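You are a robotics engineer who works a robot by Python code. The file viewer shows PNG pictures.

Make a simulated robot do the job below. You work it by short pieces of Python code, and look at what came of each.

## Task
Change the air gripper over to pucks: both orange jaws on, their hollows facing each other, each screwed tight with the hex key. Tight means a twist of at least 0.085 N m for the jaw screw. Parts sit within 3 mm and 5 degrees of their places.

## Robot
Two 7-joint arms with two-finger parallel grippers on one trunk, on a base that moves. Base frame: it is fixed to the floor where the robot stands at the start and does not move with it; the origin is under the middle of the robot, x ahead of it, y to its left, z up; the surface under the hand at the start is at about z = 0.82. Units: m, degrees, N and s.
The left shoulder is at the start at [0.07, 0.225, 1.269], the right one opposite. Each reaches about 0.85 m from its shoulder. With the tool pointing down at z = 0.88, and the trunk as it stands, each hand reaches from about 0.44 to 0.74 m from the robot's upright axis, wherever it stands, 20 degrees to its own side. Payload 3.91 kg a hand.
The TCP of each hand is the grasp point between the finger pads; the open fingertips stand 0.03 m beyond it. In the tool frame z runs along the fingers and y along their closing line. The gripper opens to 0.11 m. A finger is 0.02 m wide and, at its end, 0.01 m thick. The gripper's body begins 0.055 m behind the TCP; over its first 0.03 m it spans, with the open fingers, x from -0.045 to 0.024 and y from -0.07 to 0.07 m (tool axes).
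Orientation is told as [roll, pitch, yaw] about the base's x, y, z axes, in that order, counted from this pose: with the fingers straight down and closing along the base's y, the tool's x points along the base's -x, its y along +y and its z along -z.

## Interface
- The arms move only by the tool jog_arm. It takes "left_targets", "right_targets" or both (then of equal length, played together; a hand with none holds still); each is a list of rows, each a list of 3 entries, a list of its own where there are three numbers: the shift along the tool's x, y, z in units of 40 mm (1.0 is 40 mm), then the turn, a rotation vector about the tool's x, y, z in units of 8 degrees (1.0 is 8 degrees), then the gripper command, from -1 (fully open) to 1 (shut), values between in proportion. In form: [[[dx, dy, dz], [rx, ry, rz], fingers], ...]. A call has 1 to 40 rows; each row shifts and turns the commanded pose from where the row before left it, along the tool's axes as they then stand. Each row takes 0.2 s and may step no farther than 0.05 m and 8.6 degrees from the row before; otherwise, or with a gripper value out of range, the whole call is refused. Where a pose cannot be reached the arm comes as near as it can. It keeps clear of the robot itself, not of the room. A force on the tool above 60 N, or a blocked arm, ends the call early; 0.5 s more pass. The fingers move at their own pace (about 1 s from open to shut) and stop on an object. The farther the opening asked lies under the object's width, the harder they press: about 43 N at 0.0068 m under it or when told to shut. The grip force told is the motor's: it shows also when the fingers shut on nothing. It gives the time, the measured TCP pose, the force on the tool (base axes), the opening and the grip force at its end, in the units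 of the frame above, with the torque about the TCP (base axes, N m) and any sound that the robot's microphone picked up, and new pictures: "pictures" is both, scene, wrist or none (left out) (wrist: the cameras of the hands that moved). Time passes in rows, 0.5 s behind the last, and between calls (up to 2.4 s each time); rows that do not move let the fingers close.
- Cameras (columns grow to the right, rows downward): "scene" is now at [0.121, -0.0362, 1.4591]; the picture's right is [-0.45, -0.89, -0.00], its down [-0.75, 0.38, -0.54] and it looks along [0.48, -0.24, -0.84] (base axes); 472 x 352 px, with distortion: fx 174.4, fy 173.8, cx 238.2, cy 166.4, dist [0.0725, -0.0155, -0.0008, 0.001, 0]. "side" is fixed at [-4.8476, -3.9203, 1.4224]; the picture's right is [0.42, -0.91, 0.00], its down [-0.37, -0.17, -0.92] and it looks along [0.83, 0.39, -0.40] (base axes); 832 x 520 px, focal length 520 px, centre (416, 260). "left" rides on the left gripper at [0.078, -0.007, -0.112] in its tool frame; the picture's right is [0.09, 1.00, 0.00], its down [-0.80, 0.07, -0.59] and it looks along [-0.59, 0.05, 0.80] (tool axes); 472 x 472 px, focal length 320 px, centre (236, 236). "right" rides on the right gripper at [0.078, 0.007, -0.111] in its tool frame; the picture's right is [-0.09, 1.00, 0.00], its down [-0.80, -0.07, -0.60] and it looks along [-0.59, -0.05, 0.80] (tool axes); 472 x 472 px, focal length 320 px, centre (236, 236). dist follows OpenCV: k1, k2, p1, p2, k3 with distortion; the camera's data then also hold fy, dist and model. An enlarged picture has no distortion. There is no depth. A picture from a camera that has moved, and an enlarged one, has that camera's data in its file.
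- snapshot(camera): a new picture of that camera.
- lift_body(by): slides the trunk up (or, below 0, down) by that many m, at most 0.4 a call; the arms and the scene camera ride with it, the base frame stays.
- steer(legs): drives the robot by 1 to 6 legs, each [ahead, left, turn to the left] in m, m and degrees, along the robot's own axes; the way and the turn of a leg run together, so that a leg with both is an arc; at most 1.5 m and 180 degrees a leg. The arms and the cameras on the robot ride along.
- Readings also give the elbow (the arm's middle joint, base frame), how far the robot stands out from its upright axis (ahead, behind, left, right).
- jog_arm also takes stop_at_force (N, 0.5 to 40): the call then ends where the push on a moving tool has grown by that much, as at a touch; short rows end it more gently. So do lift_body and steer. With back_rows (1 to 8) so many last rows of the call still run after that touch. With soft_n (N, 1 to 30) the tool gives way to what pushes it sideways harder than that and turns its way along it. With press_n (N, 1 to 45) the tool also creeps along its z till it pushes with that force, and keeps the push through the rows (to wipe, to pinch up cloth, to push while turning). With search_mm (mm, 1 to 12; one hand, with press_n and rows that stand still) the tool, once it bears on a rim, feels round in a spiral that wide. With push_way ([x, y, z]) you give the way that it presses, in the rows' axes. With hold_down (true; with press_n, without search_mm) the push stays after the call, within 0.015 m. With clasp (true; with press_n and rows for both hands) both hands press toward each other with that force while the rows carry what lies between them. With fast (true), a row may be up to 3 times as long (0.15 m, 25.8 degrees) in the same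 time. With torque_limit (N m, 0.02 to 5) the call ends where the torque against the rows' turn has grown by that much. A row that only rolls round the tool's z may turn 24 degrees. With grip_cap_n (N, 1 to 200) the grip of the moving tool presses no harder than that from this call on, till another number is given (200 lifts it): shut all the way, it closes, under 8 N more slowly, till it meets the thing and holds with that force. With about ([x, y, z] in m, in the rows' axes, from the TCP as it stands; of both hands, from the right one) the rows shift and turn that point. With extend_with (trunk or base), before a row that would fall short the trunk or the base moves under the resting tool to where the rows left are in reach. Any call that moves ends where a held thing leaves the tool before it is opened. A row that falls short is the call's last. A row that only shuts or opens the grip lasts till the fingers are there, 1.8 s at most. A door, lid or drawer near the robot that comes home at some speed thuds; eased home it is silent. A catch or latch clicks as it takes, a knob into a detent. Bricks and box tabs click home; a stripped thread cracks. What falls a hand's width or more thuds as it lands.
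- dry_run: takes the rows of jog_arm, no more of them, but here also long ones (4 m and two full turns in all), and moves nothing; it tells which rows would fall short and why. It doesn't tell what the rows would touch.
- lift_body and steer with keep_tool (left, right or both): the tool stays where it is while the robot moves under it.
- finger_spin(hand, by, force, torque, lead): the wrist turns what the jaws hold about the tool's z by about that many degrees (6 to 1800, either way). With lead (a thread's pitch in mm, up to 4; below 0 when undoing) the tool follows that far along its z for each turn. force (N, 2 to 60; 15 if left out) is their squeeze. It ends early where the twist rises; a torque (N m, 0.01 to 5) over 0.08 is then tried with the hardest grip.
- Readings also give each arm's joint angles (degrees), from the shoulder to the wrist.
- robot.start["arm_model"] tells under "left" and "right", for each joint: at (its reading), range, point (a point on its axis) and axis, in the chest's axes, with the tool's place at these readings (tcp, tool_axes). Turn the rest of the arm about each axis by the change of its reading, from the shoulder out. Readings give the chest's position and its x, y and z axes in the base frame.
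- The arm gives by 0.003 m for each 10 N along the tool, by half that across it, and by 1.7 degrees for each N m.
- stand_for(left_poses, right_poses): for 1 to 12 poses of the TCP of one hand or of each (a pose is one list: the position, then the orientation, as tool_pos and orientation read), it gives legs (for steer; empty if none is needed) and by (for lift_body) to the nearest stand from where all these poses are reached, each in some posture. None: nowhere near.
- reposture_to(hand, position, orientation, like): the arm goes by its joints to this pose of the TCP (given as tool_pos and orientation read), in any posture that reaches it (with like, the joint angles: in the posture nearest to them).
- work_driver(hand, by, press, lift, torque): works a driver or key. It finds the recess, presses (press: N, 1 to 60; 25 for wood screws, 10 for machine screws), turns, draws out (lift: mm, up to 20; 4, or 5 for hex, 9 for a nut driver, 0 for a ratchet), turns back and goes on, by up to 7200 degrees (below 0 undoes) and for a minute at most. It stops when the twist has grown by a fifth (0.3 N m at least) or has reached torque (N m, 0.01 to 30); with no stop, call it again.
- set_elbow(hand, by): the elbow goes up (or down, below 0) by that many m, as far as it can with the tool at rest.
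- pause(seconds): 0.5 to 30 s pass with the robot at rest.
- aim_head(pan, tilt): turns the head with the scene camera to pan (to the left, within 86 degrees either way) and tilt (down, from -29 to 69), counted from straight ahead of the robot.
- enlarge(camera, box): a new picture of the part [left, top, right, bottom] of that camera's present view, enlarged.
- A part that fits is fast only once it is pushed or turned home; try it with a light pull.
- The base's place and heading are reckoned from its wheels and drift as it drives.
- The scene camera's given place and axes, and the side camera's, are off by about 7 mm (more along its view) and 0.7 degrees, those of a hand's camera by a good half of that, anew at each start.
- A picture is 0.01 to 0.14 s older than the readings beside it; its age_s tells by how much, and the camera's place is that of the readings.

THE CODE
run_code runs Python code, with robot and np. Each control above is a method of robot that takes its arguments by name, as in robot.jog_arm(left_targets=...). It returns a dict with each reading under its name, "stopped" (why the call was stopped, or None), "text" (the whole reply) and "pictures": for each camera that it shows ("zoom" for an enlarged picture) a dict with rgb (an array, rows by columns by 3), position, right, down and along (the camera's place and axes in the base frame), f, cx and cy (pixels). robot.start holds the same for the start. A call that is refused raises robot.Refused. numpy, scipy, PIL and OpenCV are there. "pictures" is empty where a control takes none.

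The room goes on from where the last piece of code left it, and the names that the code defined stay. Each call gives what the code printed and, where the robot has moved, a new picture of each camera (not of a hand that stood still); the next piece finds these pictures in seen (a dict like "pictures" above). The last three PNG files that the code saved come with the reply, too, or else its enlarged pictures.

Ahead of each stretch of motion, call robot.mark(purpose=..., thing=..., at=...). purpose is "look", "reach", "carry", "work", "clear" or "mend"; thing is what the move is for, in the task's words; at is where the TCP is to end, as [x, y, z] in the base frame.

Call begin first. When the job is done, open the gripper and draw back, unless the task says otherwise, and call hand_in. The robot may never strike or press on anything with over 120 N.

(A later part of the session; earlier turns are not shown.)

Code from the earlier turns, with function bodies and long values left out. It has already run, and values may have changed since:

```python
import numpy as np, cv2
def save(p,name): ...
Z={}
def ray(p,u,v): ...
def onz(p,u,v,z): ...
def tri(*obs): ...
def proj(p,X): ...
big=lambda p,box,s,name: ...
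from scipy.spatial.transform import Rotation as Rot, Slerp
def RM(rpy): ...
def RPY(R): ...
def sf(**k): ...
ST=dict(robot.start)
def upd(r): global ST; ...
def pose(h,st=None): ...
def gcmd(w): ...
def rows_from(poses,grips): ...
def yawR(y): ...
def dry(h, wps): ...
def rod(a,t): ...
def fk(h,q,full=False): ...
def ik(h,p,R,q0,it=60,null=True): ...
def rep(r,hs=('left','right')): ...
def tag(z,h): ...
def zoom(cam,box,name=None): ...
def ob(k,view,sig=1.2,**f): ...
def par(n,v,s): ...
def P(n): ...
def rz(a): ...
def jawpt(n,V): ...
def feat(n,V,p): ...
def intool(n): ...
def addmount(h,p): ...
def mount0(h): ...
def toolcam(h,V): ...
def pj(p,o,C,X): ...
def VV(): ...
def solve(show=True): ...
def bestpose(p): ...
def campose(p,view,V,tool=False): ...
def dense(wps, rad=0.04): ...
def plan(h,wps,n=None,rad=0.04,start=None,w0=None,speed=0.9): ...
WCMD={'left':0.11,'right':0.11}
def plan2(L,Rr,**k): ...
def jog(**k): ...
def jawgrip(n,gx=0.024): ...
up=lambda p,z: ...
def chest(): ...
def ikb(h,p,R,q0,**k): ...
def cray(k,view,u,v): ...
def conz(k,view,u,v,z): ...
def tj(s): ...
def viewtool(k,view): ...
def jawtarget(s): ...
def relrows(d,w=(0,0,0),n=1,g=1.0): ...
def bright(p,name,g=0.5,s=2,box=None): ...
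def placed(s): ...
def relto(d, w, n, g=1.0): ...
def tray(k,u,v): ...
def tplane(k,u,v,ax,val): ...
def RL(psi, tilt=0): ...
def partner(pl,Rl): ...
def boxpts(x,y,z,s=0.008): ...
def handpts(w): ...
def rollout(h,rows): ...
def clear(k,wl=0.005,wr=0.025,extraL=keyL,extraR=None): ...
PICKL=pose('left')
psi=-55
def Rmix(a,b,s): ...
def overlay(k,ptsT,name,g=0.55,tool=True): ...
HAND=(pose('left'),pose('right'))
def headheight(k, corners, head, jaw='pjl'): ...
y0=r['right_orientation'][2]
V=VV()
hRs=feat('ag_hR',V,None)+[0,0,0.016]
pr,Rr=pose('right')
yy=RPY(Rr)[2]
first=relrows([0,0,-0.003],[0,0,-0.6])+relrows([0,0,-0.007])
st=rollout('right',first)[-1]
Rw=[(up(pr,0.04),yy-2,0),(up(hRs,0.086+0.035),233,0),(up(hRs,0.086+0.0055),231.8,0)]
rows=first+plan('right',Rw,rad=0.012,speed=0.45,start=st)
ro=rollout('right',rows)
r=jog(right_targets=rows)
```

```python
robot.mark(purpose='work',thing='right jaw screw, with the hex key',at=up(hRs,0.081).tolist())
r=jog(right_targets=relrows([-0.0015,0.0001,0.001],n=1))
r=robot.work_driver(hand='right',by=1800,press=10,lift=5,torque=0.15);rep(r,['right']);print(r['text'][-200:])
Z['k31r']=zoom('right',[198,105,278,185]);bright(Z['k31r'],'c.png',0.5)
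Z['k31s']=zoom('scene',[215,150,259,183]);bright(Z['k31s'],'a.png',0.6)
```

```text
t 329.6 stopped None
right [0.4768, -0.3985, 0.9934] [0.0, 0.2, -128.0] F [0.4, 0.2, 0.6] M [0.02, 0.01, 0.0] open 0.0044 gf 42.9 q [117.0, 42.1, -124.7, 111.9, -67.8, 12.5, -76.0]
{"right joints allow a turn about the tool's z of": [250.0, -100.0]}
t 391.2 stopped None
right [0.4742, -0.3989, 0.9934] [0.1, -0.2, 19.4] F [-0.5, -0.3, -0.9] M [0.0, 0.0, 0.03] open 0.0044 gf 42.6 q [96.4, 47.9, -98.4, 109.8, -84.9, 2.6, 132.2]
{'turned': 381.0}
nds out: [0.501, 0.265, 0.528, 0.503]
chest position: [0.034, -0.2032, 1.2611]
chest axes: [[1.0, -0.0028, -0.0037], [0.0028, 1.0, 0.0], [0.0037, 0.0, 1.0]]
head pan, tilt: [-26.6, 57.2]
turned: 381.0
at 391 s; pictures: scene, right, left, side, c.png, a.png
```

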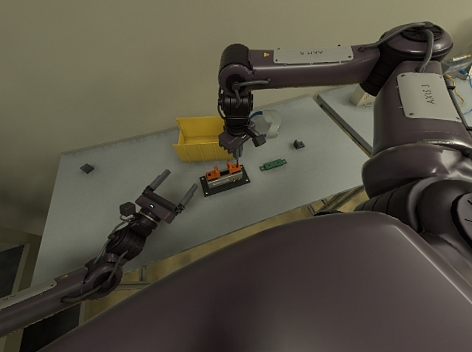

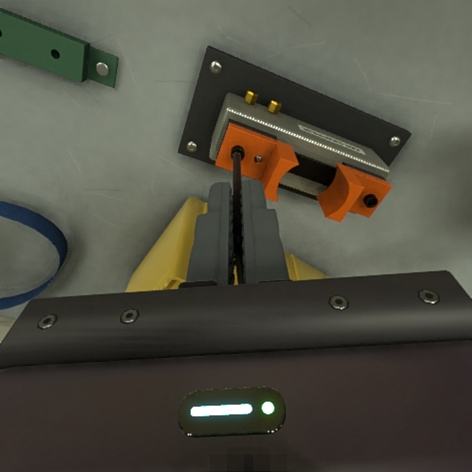

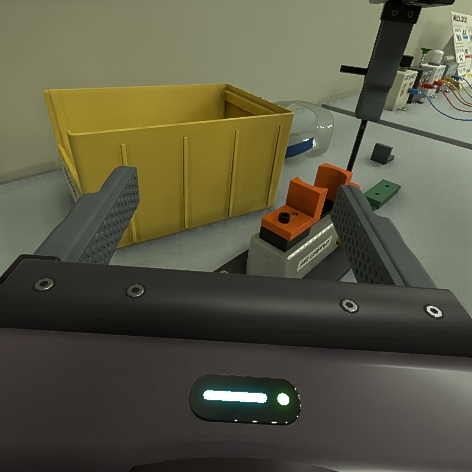

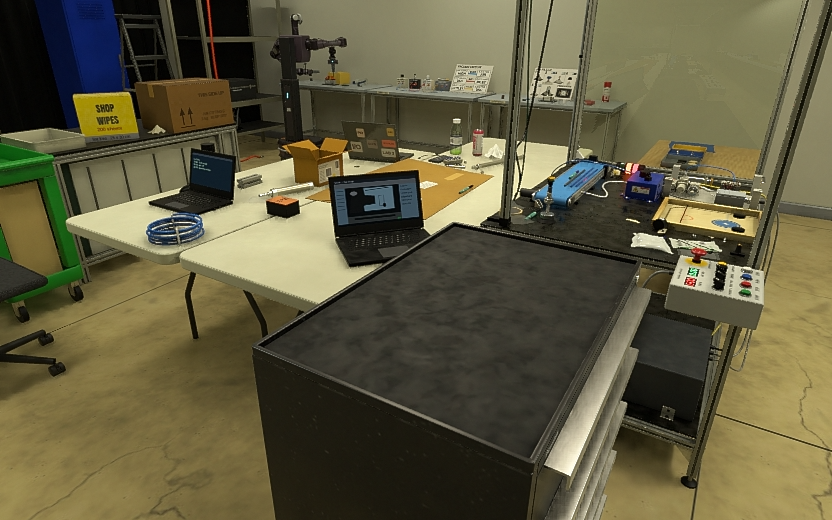

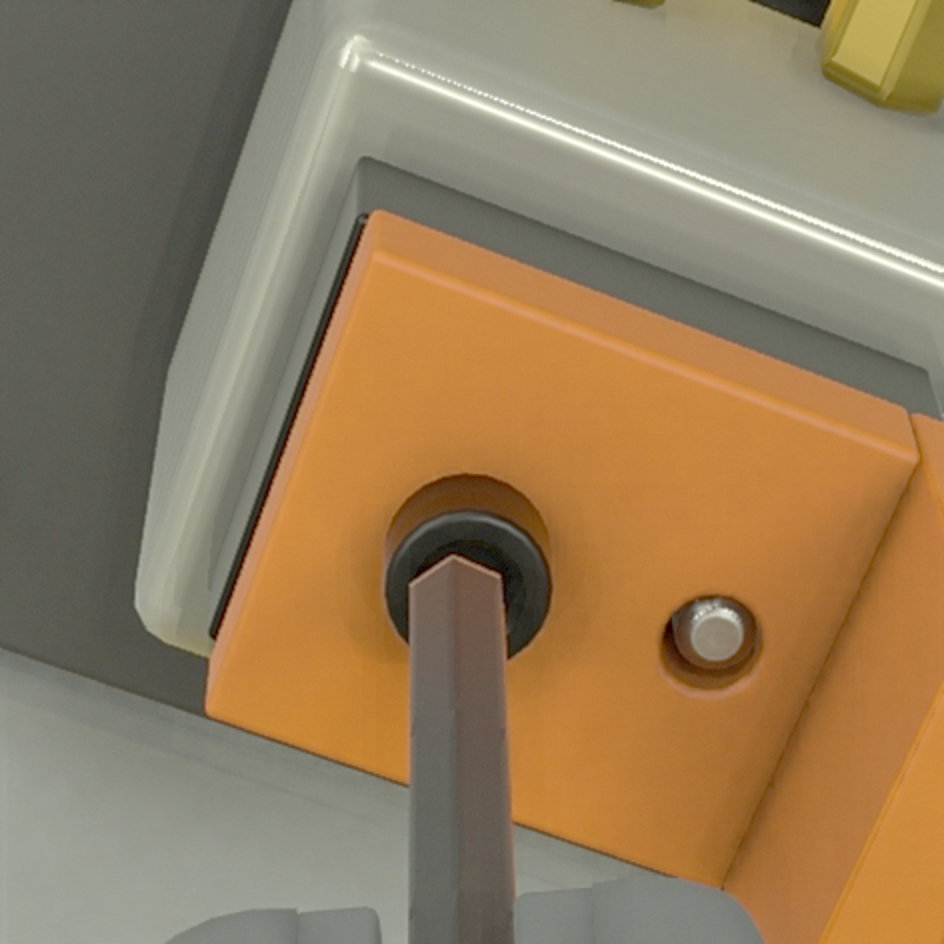

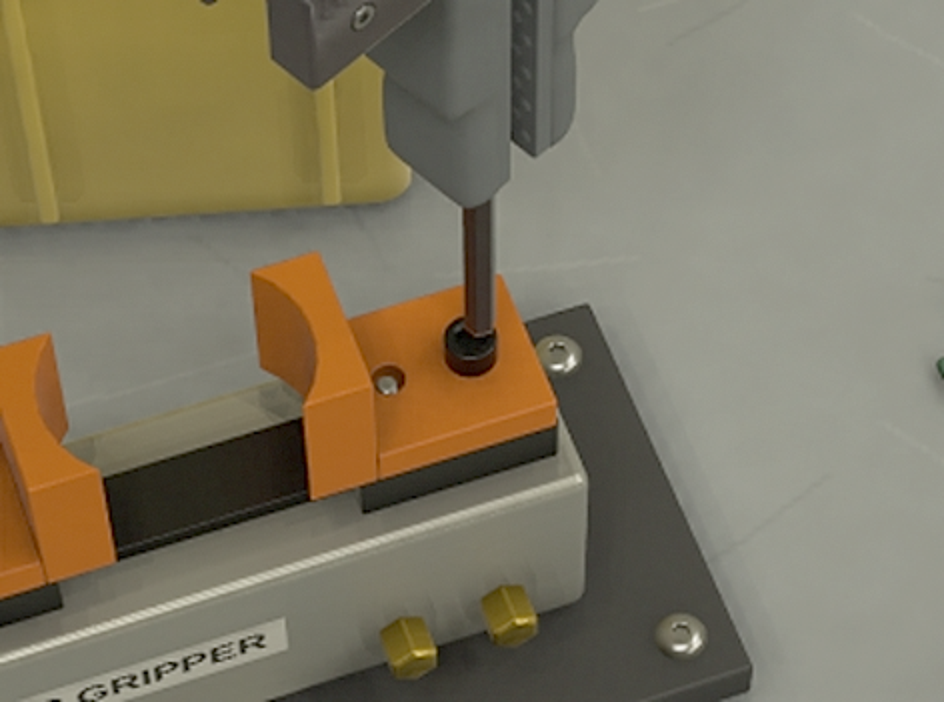

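```python
pr,Rr=pose('right');n=7;Rend=Rr@Rot.from_rotvec([0,0,-142],degrees=True).as_matrix()
rows=relrows([0,0,0],[0,0,-136],n=6)
Rm=Rr@Rot.from_rotvec([0,0,-136],degrees=True).as_matrix()
rows+=relrows(Rm.T@np.array([0.0014,0.0011,-0.001]),[0,0,-6])
r=jog(right_targets=rows)
Z['k32r']=zoom('right',[198,105,278,185]);bright(Z['k32r'],'c.png',0.5)
Z['k32s']=zoom('scene',[215,150,259,183]);bright(Z['k32s'],'a.png',0.6)
```

```text
t 393.0 stopped None
right [0.4771, -0.3992, 0.9928] [-0.3, -0.2, 161.5] F [0.4, -0.9, 0.2] M [0.01, -0.06, -0.02] open 0.0044 gf 43.4 q [118.7, 41.3, -126.9, 112.2, -66.1, 13.3, -4.9]
{"right joints allow a turn about the tool's z of": [180.0, -170.0]}
at 393 s; pictures: scene, right, left, side, c.png, a.png
```

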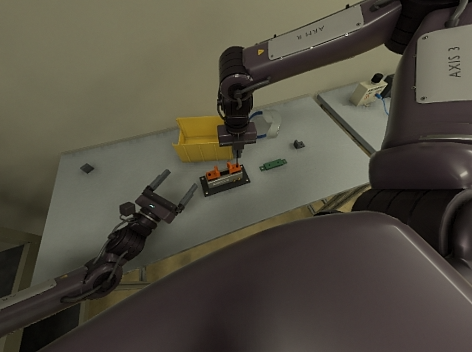

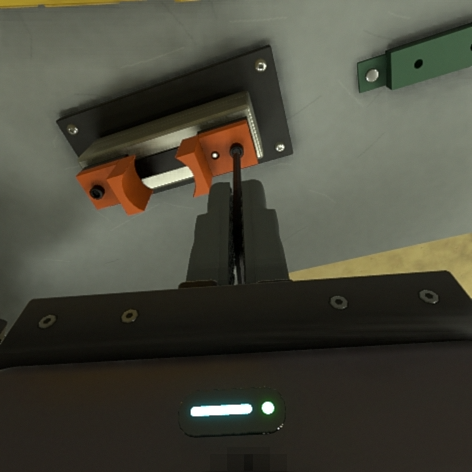

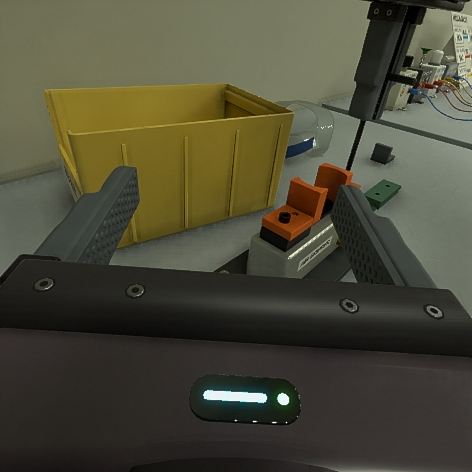

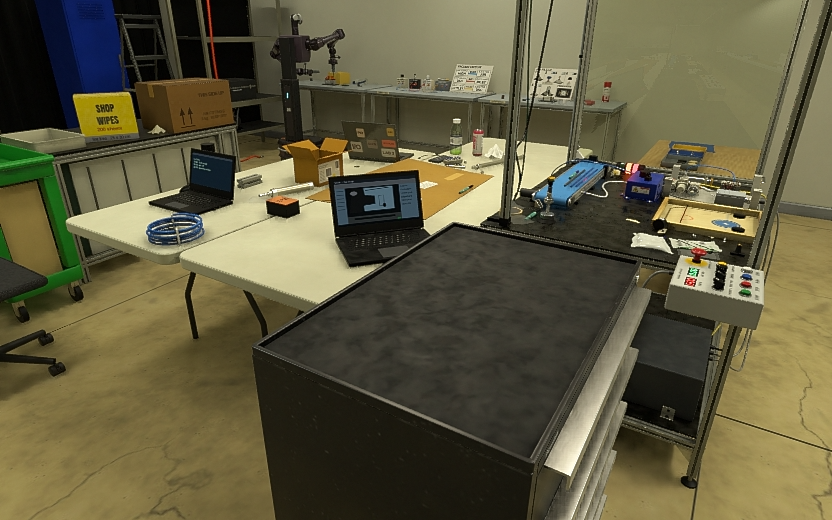

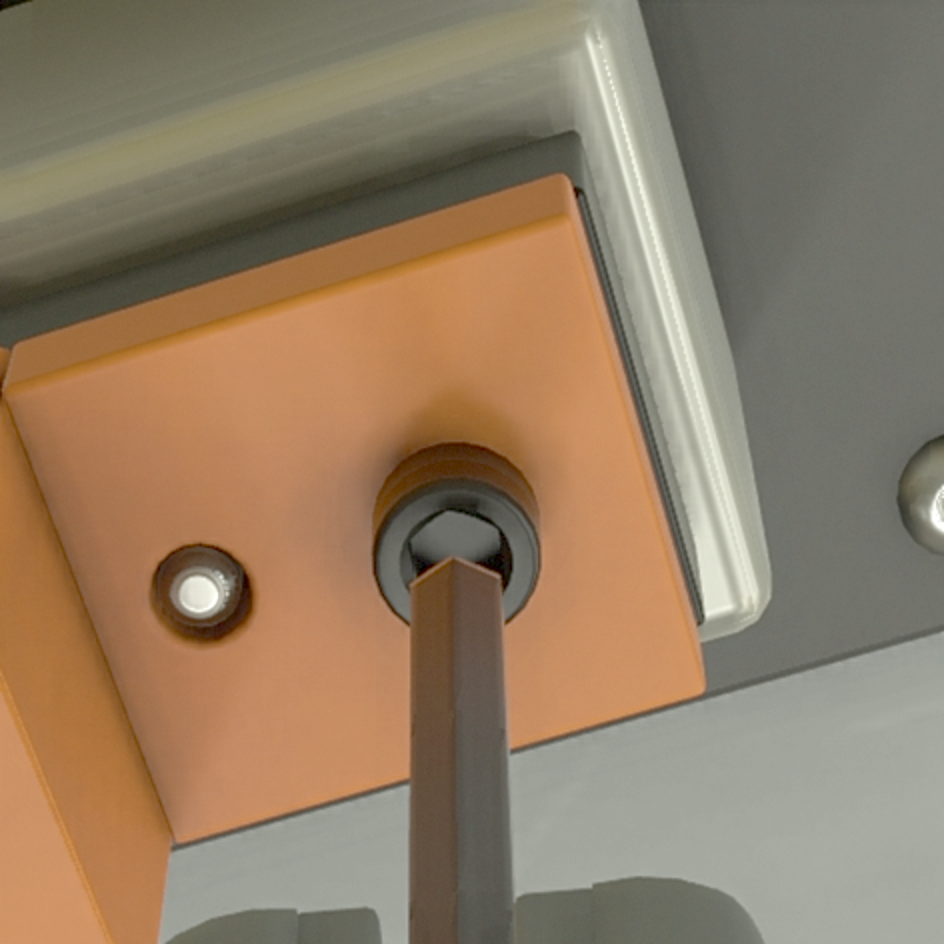

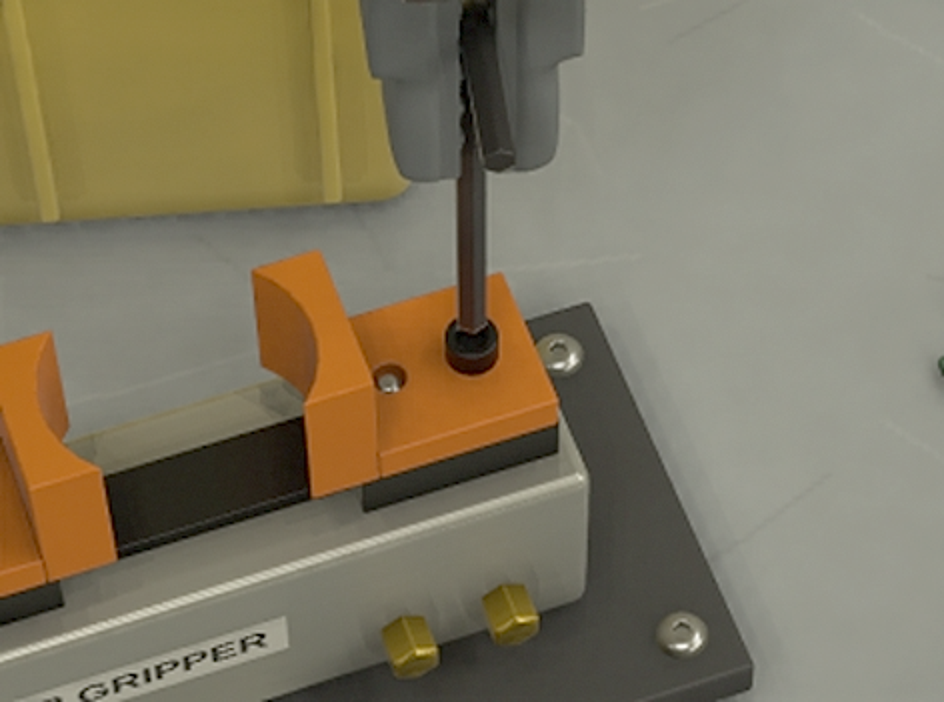

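```python
r=robot.work_driver(hand='right',by=1800,press=10,lift=5,torque=0.15);rep(r,['right']);print(r['text'][-200:])
Z['k33r']=zoom('right',[198,105,278,185]);bright(Z['k33r'],'c.png',0.5)
Z['k33s']=zoom('scene',[215,150,259,183]);bright(Z['k33s'],'a.png',0.6)
```

```text
t 431.8 stopped the twist has grown
right [0.4761, -0.3993, 0.9842] [-0.3, 0.2, 171.0] F [0.6, 1.0, 2.2] M [0.1, 0.03, 0.02] open 0.0044 gf 43.3 q [112.1, 43.6, -120.3, 111.1, -70.3, 9.4, -16.2]
{'turned': 43.0}
6]
chest position: [0.0337, -0.2028, 1.261]
chest axes: [[1.0, -0.0027, -0.0035], [0.0027, 1.0, -0.0003], [0.0035, 0.0003, 1.0]]
head pan, tilt: [-26.6, 57.2]
turned: 43.0
stopped: the twist has grown
at 432 s; pictures: scene, right, left, side, c.png, a.png
```

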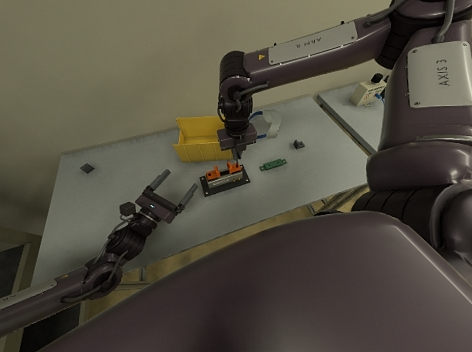

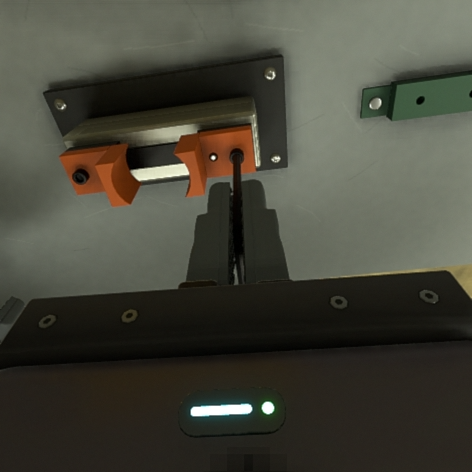

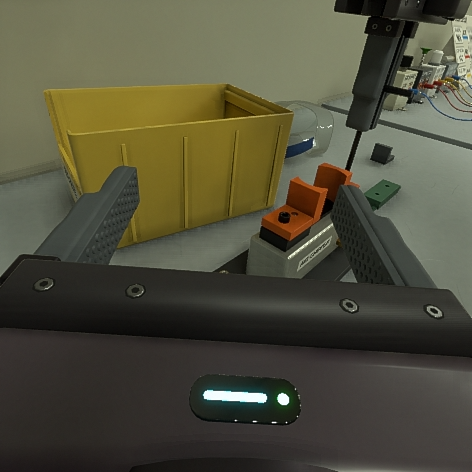

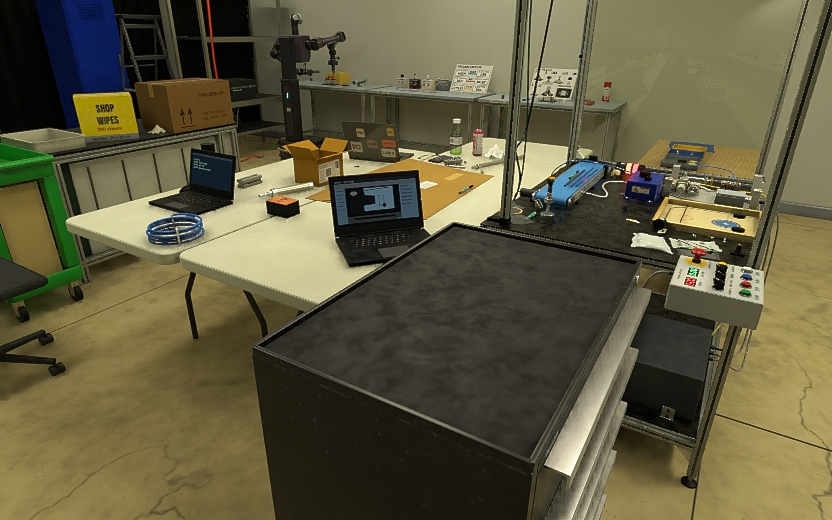

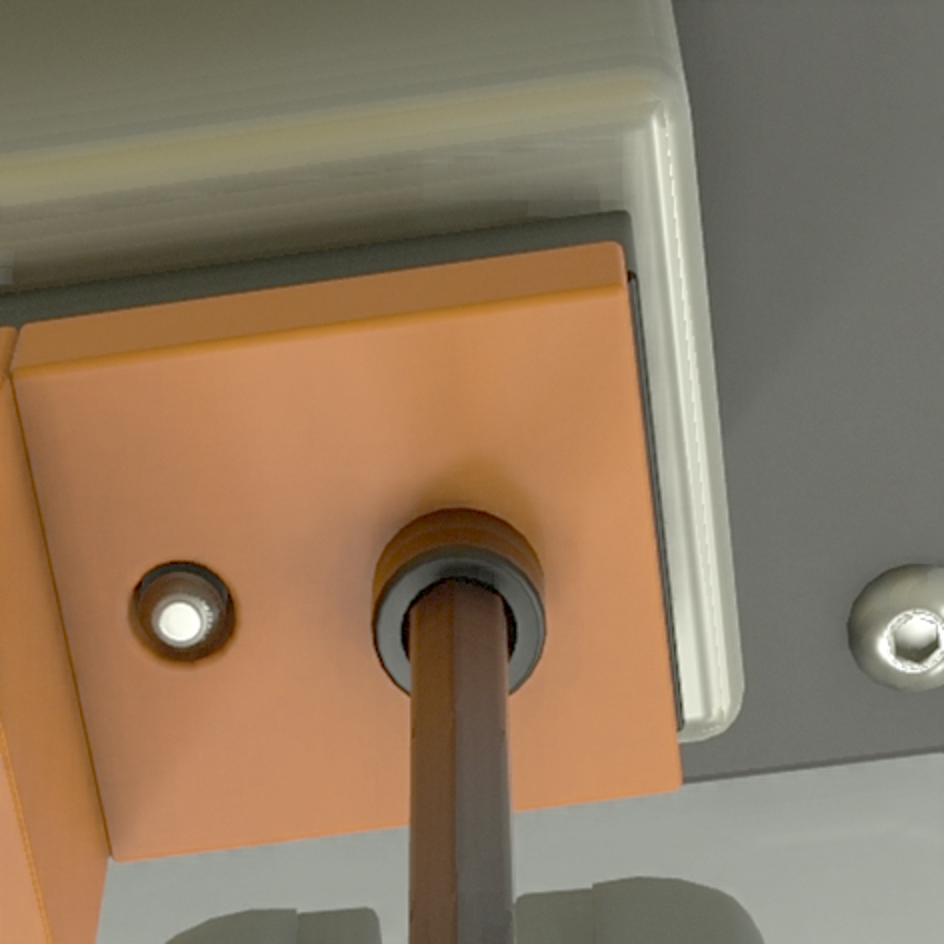

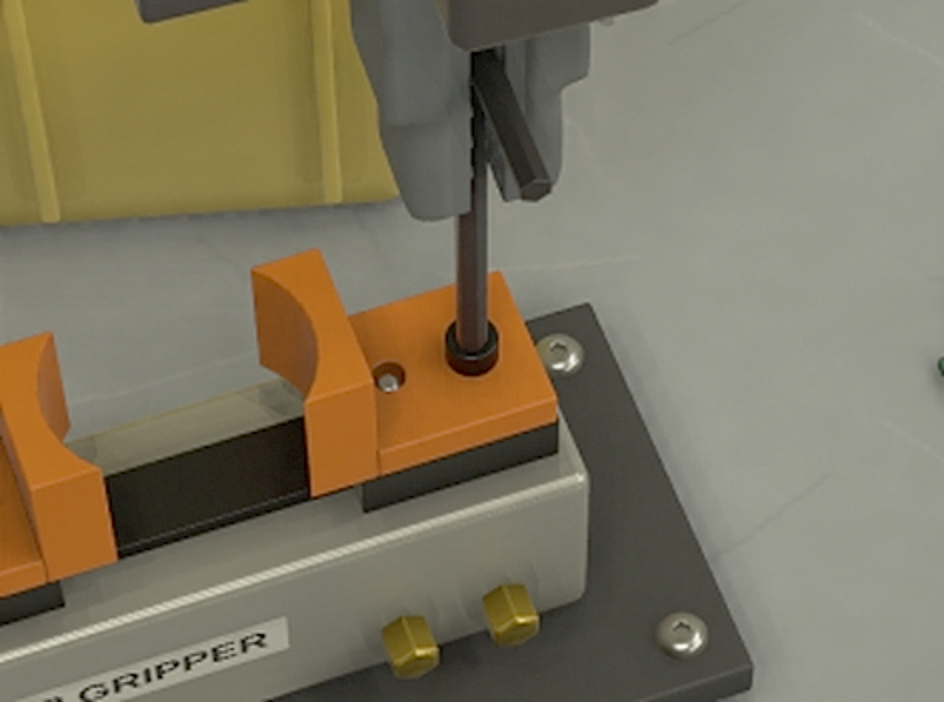

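```python
y0=r['right_orientation'][2]
r=jog(right_targets=relrows([0,0,0],[0,0,14],n=14),torque_limit=0.14)
print('turn',y0-r['right_orientation'][2])
print(headheight('k33r',dict(brT=(626,289),blT=(682,791),wlT=(113,860),wrT=(11,374)),(459,622),'pjr'))
```

```text
t 434.4 stopped stopped in row 6 (right hand): the torque grew by the amount asked; the commanded pose is now the measured one
right [0.4757, -0.3995, 0.9842] [-0.6, 0.3, 165.7] F [2.0, 0.6, -1.7] M [0.08, 0.0, 0.08] open 0.0044 gf 43.1 q [111.6, 44.3, -119.5, 111.5, -70.7, 8.7, -10.9]
{"right joints allow a turn about the tool's z of": [180.0, -170.0], 'stopped in row 6 (right hand)': 'the torque grew by the amount asked; the commanded pose is now the measured one'}
turn 5.300000000000011
(np.float64(0.005856157042945398), array([0.0002, 0.0008]), np.float64(0.9059608685008129))
at 435 s; pictures: scene, right, side
```

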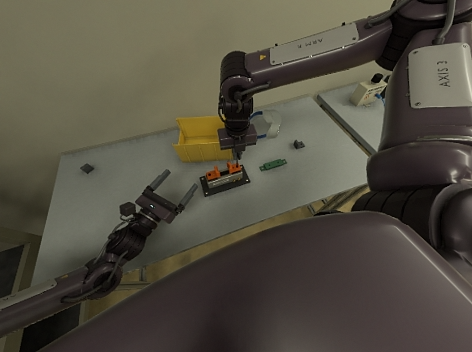

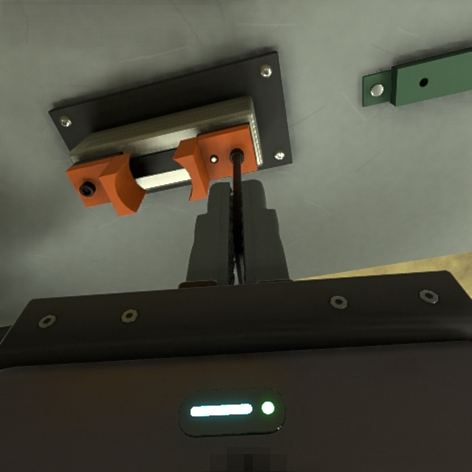

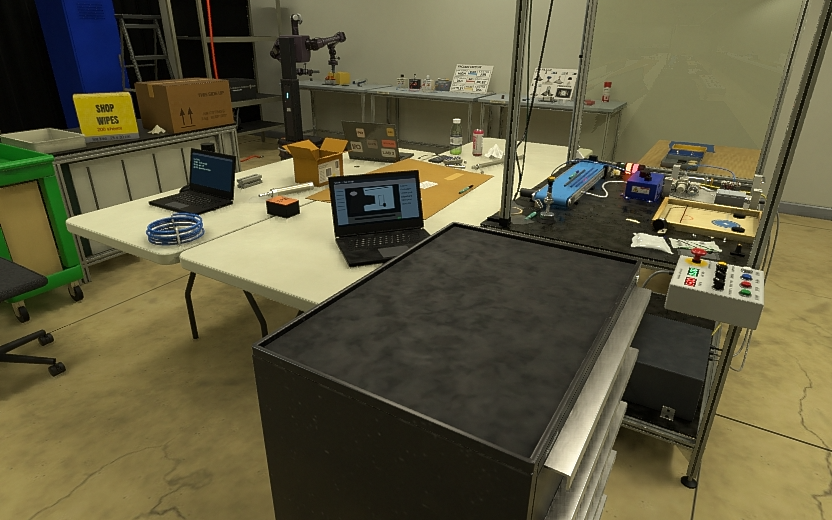

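```python
pr,Rr=pose('right');yy=RPY(Rr)[2];ph,Rh=HAND[1];Rh=RM([-0.1,-0.6,35])
first=relrows([0,0,-0.003],[0,0,-0.8])+relrows([0,0,-0.007])
st=rollout('right',first)[-1]
dirn=np.array([np.cos(np.radians(psi)),np.sin(np.radians(psi)),0])
Rw=[(up(pr,0.042),yy-5,0),(ph+0.035*dirn+[-0.012,-0.02,0.008],50,0),(ph+0.012*dirn,Rmix(yawR(50),Rh,0.9),0),(ph,Rh,0)]
rows=first+plan('right',Rw,rad=0.012,speed=0.8,start=st)
n=len(rows);rowsL=[[[0,0,0],[0,0,0],gcmd(0.10) if i<n-4 else gcmd(0.03)] for i in range(n)]
ro=rollout('right',rows);print(n,robot.dry_run(right_targets=rows)['text']);print(np.array([p+R@[0,0,0.086] for p,R in ro]))
print([float(c[0]) for c in clear(dict(right_targets=rows),wl=0.1,wr=0.005,extraL=None,extraR=np.outer(np.linspace(0,0.086,20),[0,0,1]))])
robot.mark(purpose='carry',thing='hex key',at=ph.tolist())
r=jog(right_targets=rows,left_targets=rowsL)
Z['key34l']=zoom('left',[150,60,350,260]);bright(Z['key34l'],'a.png',0.55)
Z['key34r']=zoom('right',[166,110,326,270]);bright(Z['key34r'],'b.png',0.55)
Z['ag34s']=zoom('scene',[198,155,250,194]);bright(Z['ag34s'],'c.png',0.6)
```

```text
24 every row is in reach
[[ 0.4764 -0.3987  0.8982]
 [ 0.4763 -0.3988  0.9012]
 [ 0.4763 -0.3988  0.9082]
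 [ 0.476  -0.3992  0.9233]
 [ 0.4759 -0.3969  0.9401]
 [ 0.4765 -0.3879  0.9401]
 [ 0.4772 -0.3789  0.9399]
 [ 0.4779 -0.3699  0.9398]
 [ 0.4785 -0.3609  0.9397]
 [ 0.4792 -0.3519  0.9396]
 [ 0.4798 -0.3429  0.9395]
 [ 0.4805 -0.3339  0.9394]
 [ 0.4811 -0.3249  0.9393]
 [ 0.4818 -0.3159  0.9391]
 [ 0.4825 -0.3068  0.939 ]
 [ 0.4831 -0.2978  0.9389]
 [ 0.4838 -0.2888  0.9388]
 [ 0.4844 -0.2798  0.9387]
 [ 0.4851 -0.2708  0.9386]
 [ 0.4857 -0.2618  0.9385]
 [ 0.4864 -0.2528  0.9383]
 [ 0.4865 -0.2376  0.936 ]
 [ 0.4863 -0.2213  0.9326]
 [ 0.4853 -0.2093  0.9305]
 [ 0.4794 -0.2     0.9303]]
[0.106, 0.109, 0.113, 0.124, 0.136, 0.134, 0.133, 0.127, 0.12, 0.114, 0.108, 0.101, 0.091, 0.082, 0.074, 0.067, 0.06, 0.054, 0.05, 0.047, 0.043, 0.037, 0.037, 0.027, 0.019]
t 440.5 stopped None
left [0.4634, -0.1779, 0.9594] [118.7, 89.7, -116.5] F [-0.2, -0.5, -1.5] M [0.0, -0.02, 0.01] open 0.0303 gf 0.0 q [59.1, 51.8, -121.5, 111.7, 46.4, 5.2, -126.1]
right [0.4814, -0.1995, 1.0159] [-0.2, -0.4, 35.1] F [0.3, 0.2, -0.2] M [0.01, 0.0, -0.02] open 0.0044 gf 43.3 q [109.4, 10.6, -109.7, 96.0, -71.9, 16.7, 139.7]
{"left joints allow a turn about the tool's z of": [50.0, -310.0], "right joints allow a turn about the tool's z of": [30.0, -340.0]}
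at 441 s; pictures: scene, right, left, side, a.png, b.png, c.png
```

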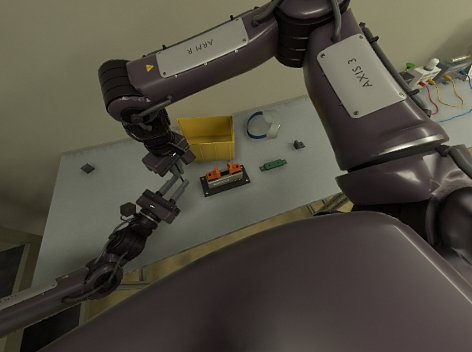

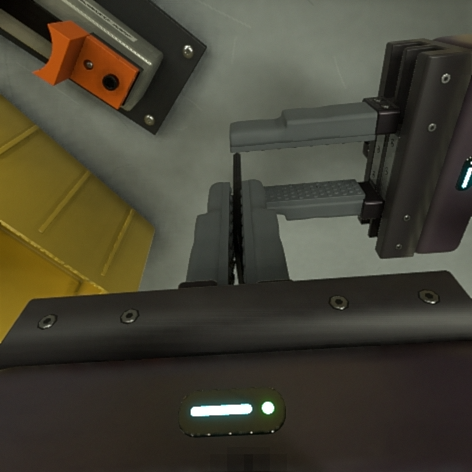

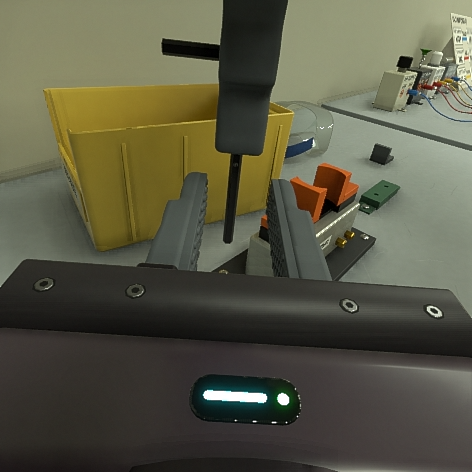

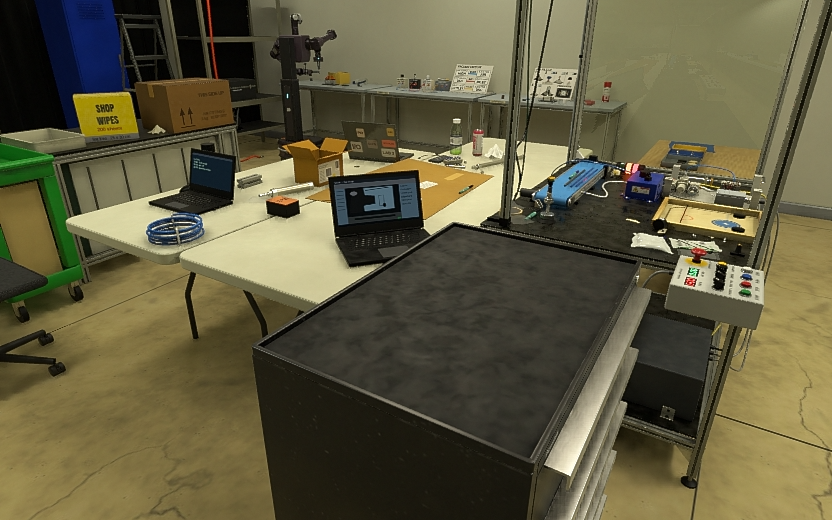

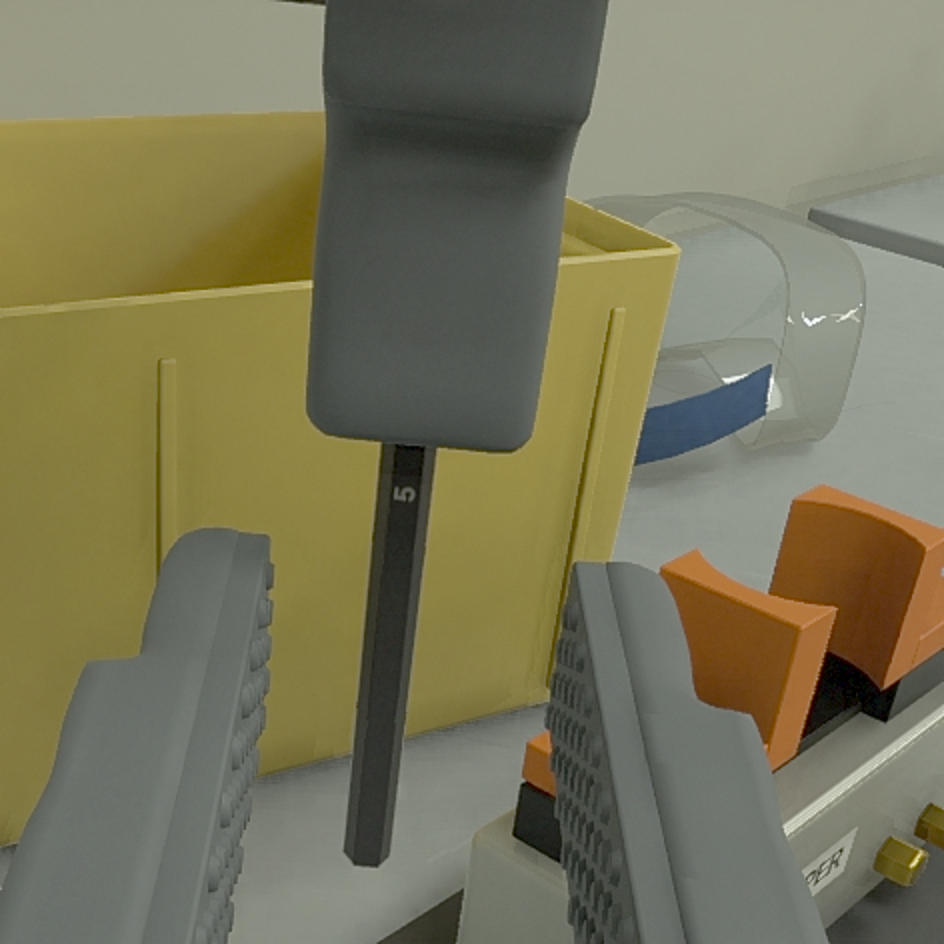

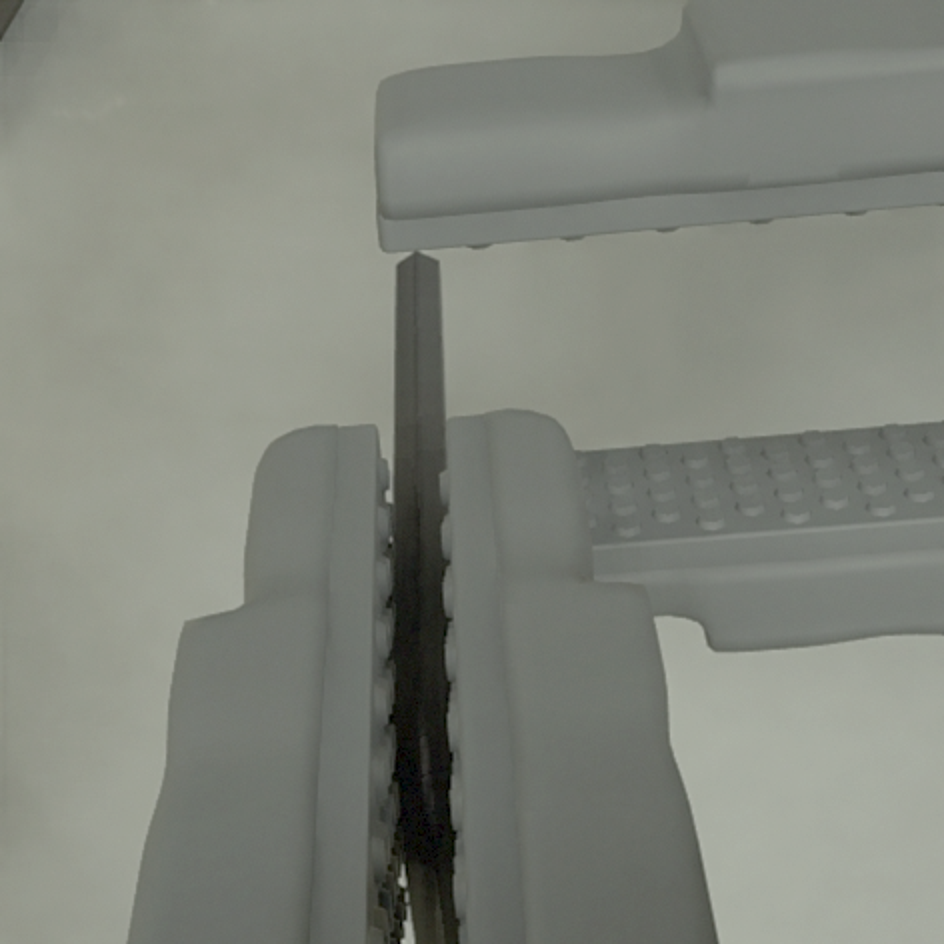

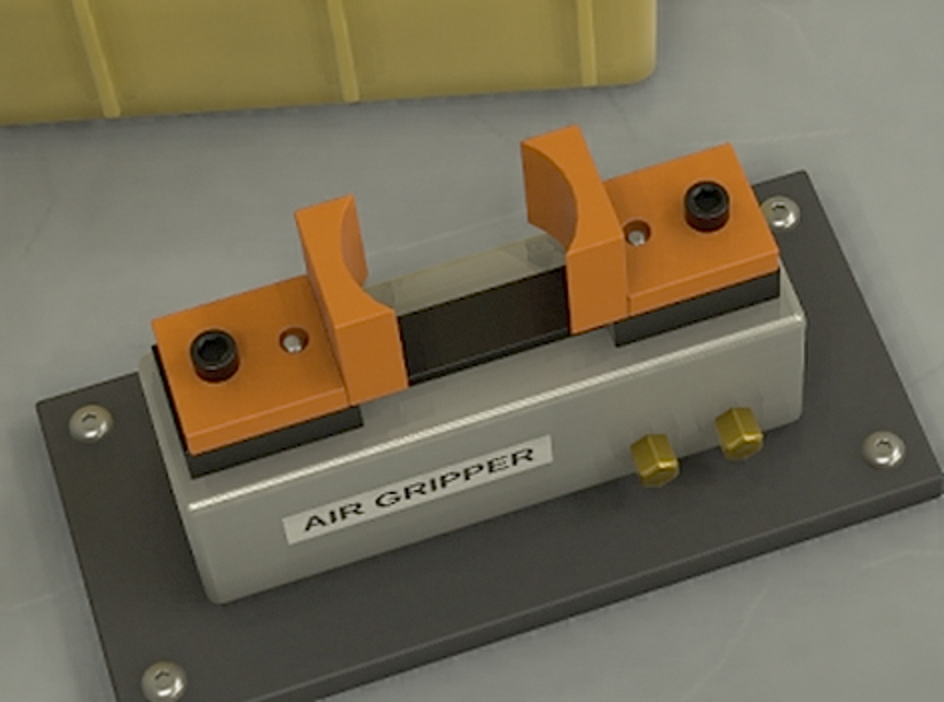

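```python
print(tplane('key34l',404/2,493/2,2,0.0255),tplane('key23l',430/2,729/2,2,0.0255))
robot.mark(purpose='reach',thing='hex key',at=ST['left_tool_pos'])
r=jog(left_targets=relrows([0,-0.0024,-0.0003],n=1,g=gcmd(0.014))+relrows([0,0,0],g=gcmd(0.014))+relrows([0,0,0],g=1))
print(r['right_ft_force'],r['right_moment'])
Z['key35r']=zoom('right',[166,110,326,270]);bright(Z['key35r'],'b.png',0.55)
```

```text
[ 0.0184 -0.0026  0.0255] [ 0.0186 -0.0001  0.0255]
t 441.5 stopped None
left [0.4648, -0.1757, 0.9595] [-48.3, 89.8, 76.6] F [-0.7, 0.0, 0.0] M [0.02, -0.02, 0.0] open 0.0044 gf 43.2 q [59.6, 52.2, -121.5, 111.7, 45.9, 5.3, -126.1]
{'left_mean force': [-0.56, 0.45, -0.28], 'right_mean force': [0.21, -0.02, -0.03], "left joints allow a turn about the tool's z of": [50.0, -310.0]}
[1.1, -0.3, 0.7] [-0.04, -0.01, -0.02]
at 442 s; pictures: scene, left, side, b.png
```

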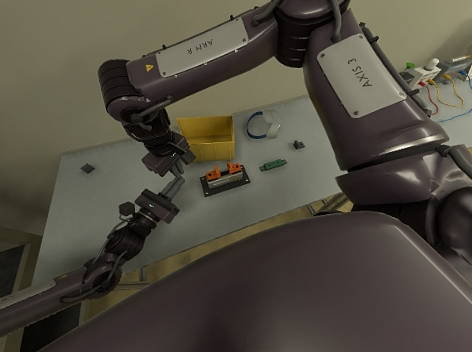

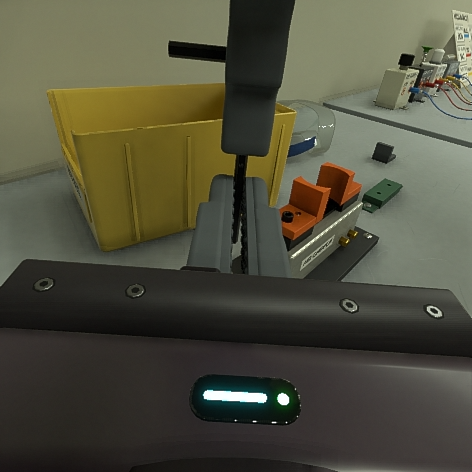

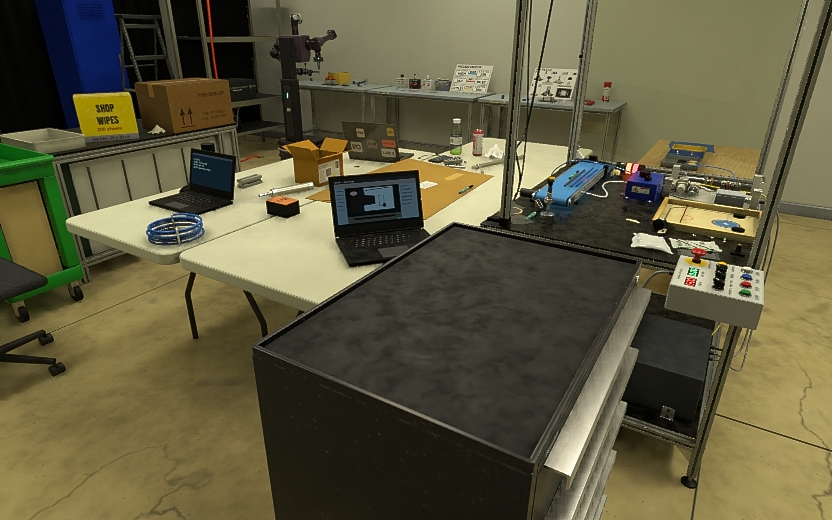

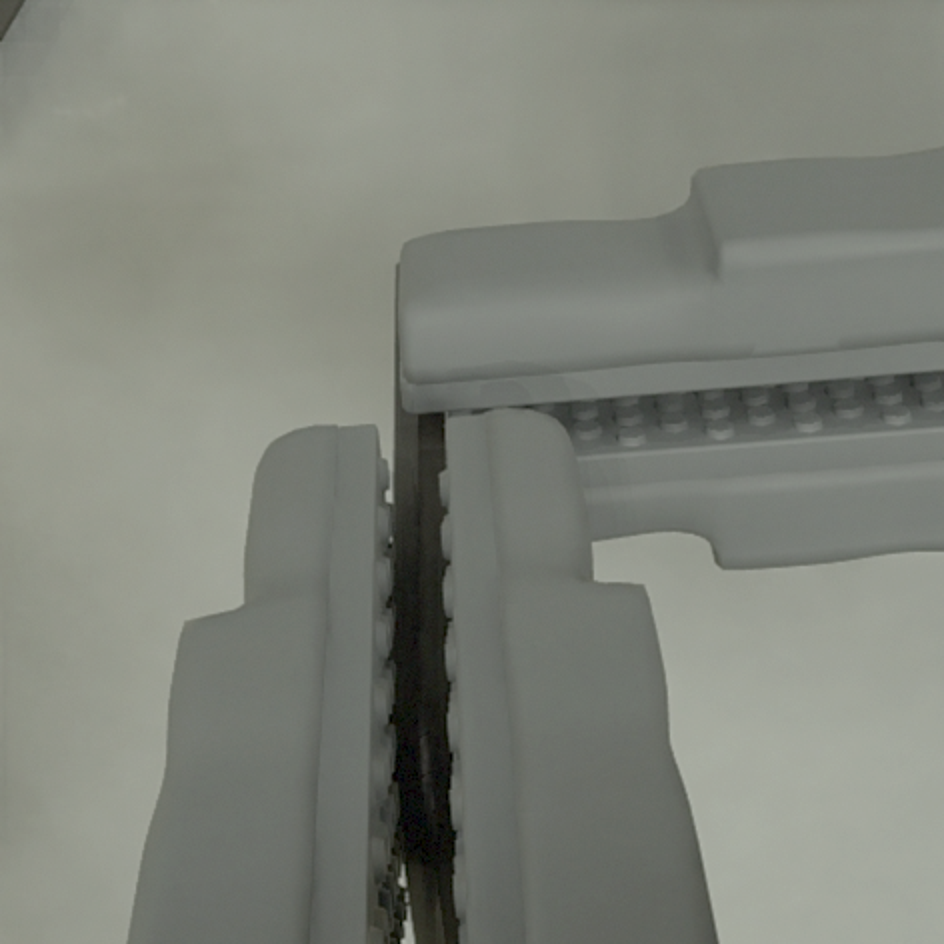

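```python
robot.mark(purpose='clear',thing='hex key',at=[0.42,-0.42,1.10])
r=jog(right_targets=relrows([0,0,0],g=gcmd(0.035)))
pr,Rr=pose('right');pl,Rl=pose('left');pp,Rp=PICKL;Rp=yawR(107.1);pp=np.array([0.4714,-0.0727,0.850])
WCMD['left']=0
rowsR=plan('right',[(up(pr,0.06),Rr,0.035),(np.array([0.42,-0.42,1.10]),55,0.11)],rad=0.02,speed=0.5)
rowsL=relrows([0,0,0],n=3)+plan('left',[(pl+[-0.003,0.045,0],Rmix(Rl,Rp,0.2),0),(up(pp,0.05),Rmix(Rl,Rp,0.95),0),(up(pp,0.012),Rp,0)],rad=0.03,speed=0.6)
rowsR+=relrows([0,0,0],n=len(rowsL)-len(rowsR),g=-1)
k=dict(left_targets=rowsL,right_targets=rowsR)
cl=clear(k,wr=0.035);print(len(rowsL),robot.dry_run(**k)['text']);print([(float(a),float(b)) for a,b in cl])
ok=r['left_opening']>0.003 and min(c[0] for c in cl)>0.009 and min(c[1] for c in cl)>0.825
print(ok)
if ok:
    robot.mark(purpose='carry',thing='hex key',at=pp.tolist())
    r=jog(**k)
```

```text
t 442.6 stopped None
right [0.4797, -0.2007, 1.0153] [-0.3, -0.4, 35.1] F [-0.3, 0.7, 0.1] M [0.0, 0.02, 0.03] open 0.0353 gf 0.0 q [109.4, 10.5, -109.7, 96.1, -71.9, 16.7, 139.9]
{'left_mean force': [-0.27, -0.13, -0.14], 'right_mean force': [0.64, 0.11, -0.13], "right joints allow a turn about the tool's z of": [30.0, -340.0]}
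24 every row is in reach
[(0.005, 0.909), (0.006, 0.909), (0.017, 0.909), (0.022, 0.909), (0.028, 0.913), (0.044, 0.918), (0.071, 0.923), (0.101, 0.922), (0.129, 0.919), (0.145, 0.913), (0.163, 0.908), (0.183, 0.903), (0.2, 0.899), (0.212, 0.894), (0.216, 0.89), (0.214, 0.886), (0.212, 0.883), (0.21, 0.88), (0.206, 0.877), (0.203, 0.874), (0.201, 0.872), (0.201, 0.868), (0.206, 0.857), (0.215, 0.841), (0.216, 0.832)]
False
at 443 s; pictures: scene, right, left, side
```

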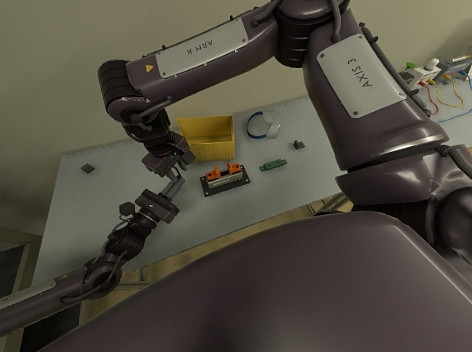

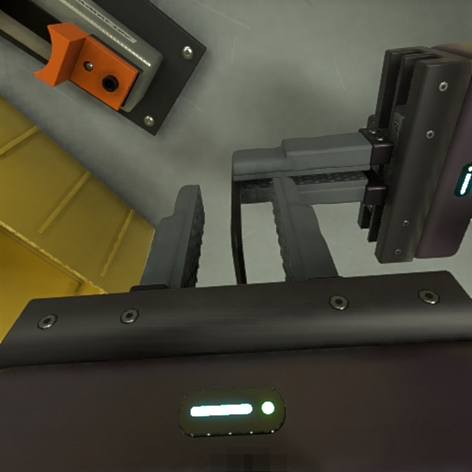

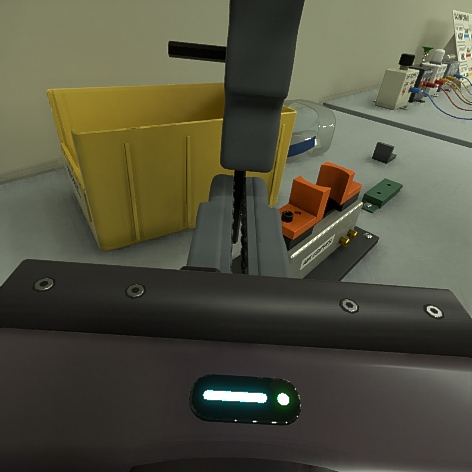

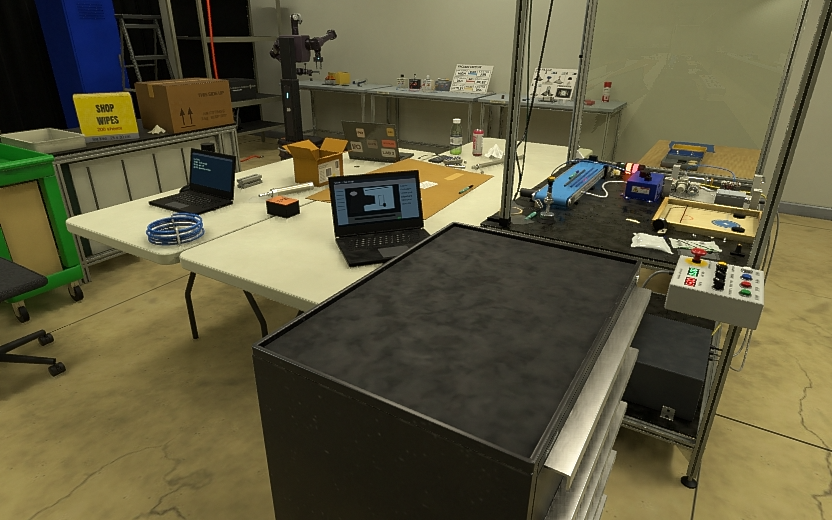

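```python
robot.mark(purpose='carry',thing='hex key',at=pp.tolist())
r=jog(**k)
Z['key36']=zoom('left',[130,10,380,260]);bright(Z['key36'],'a.png',0.55)
```

```text
t 448.5 stopped None
left [0.4719, -0.0741, 0.8629] [0.0, -0.1, 106.8] F [0.3, 0.8, -0.1] M [0.01, 0.02, -0.01] open 0.0044 gf 43.2 q [94.7, 29.5, -122.2, 101.0, -60.0, -1.7, -93.1]
right [0.4192, -0.418, 1.098] [-0.1, -0.2, 54.7] F [-0.8, -0.7, 0.9] M [0.0, -0.01, 0.03] open 0.1101 gf 0.0 q [138.7, 50.5, -125.0, 126.4, -76.5, 25.8, 104.9]
{"left joints allow a turn about the tool's z of": [90.0, -270.0], "right joints allow a turn about the tool's z of": [60.0, -280.0]}
at 448 s; pictures: scene, right, left, side, a.png
```

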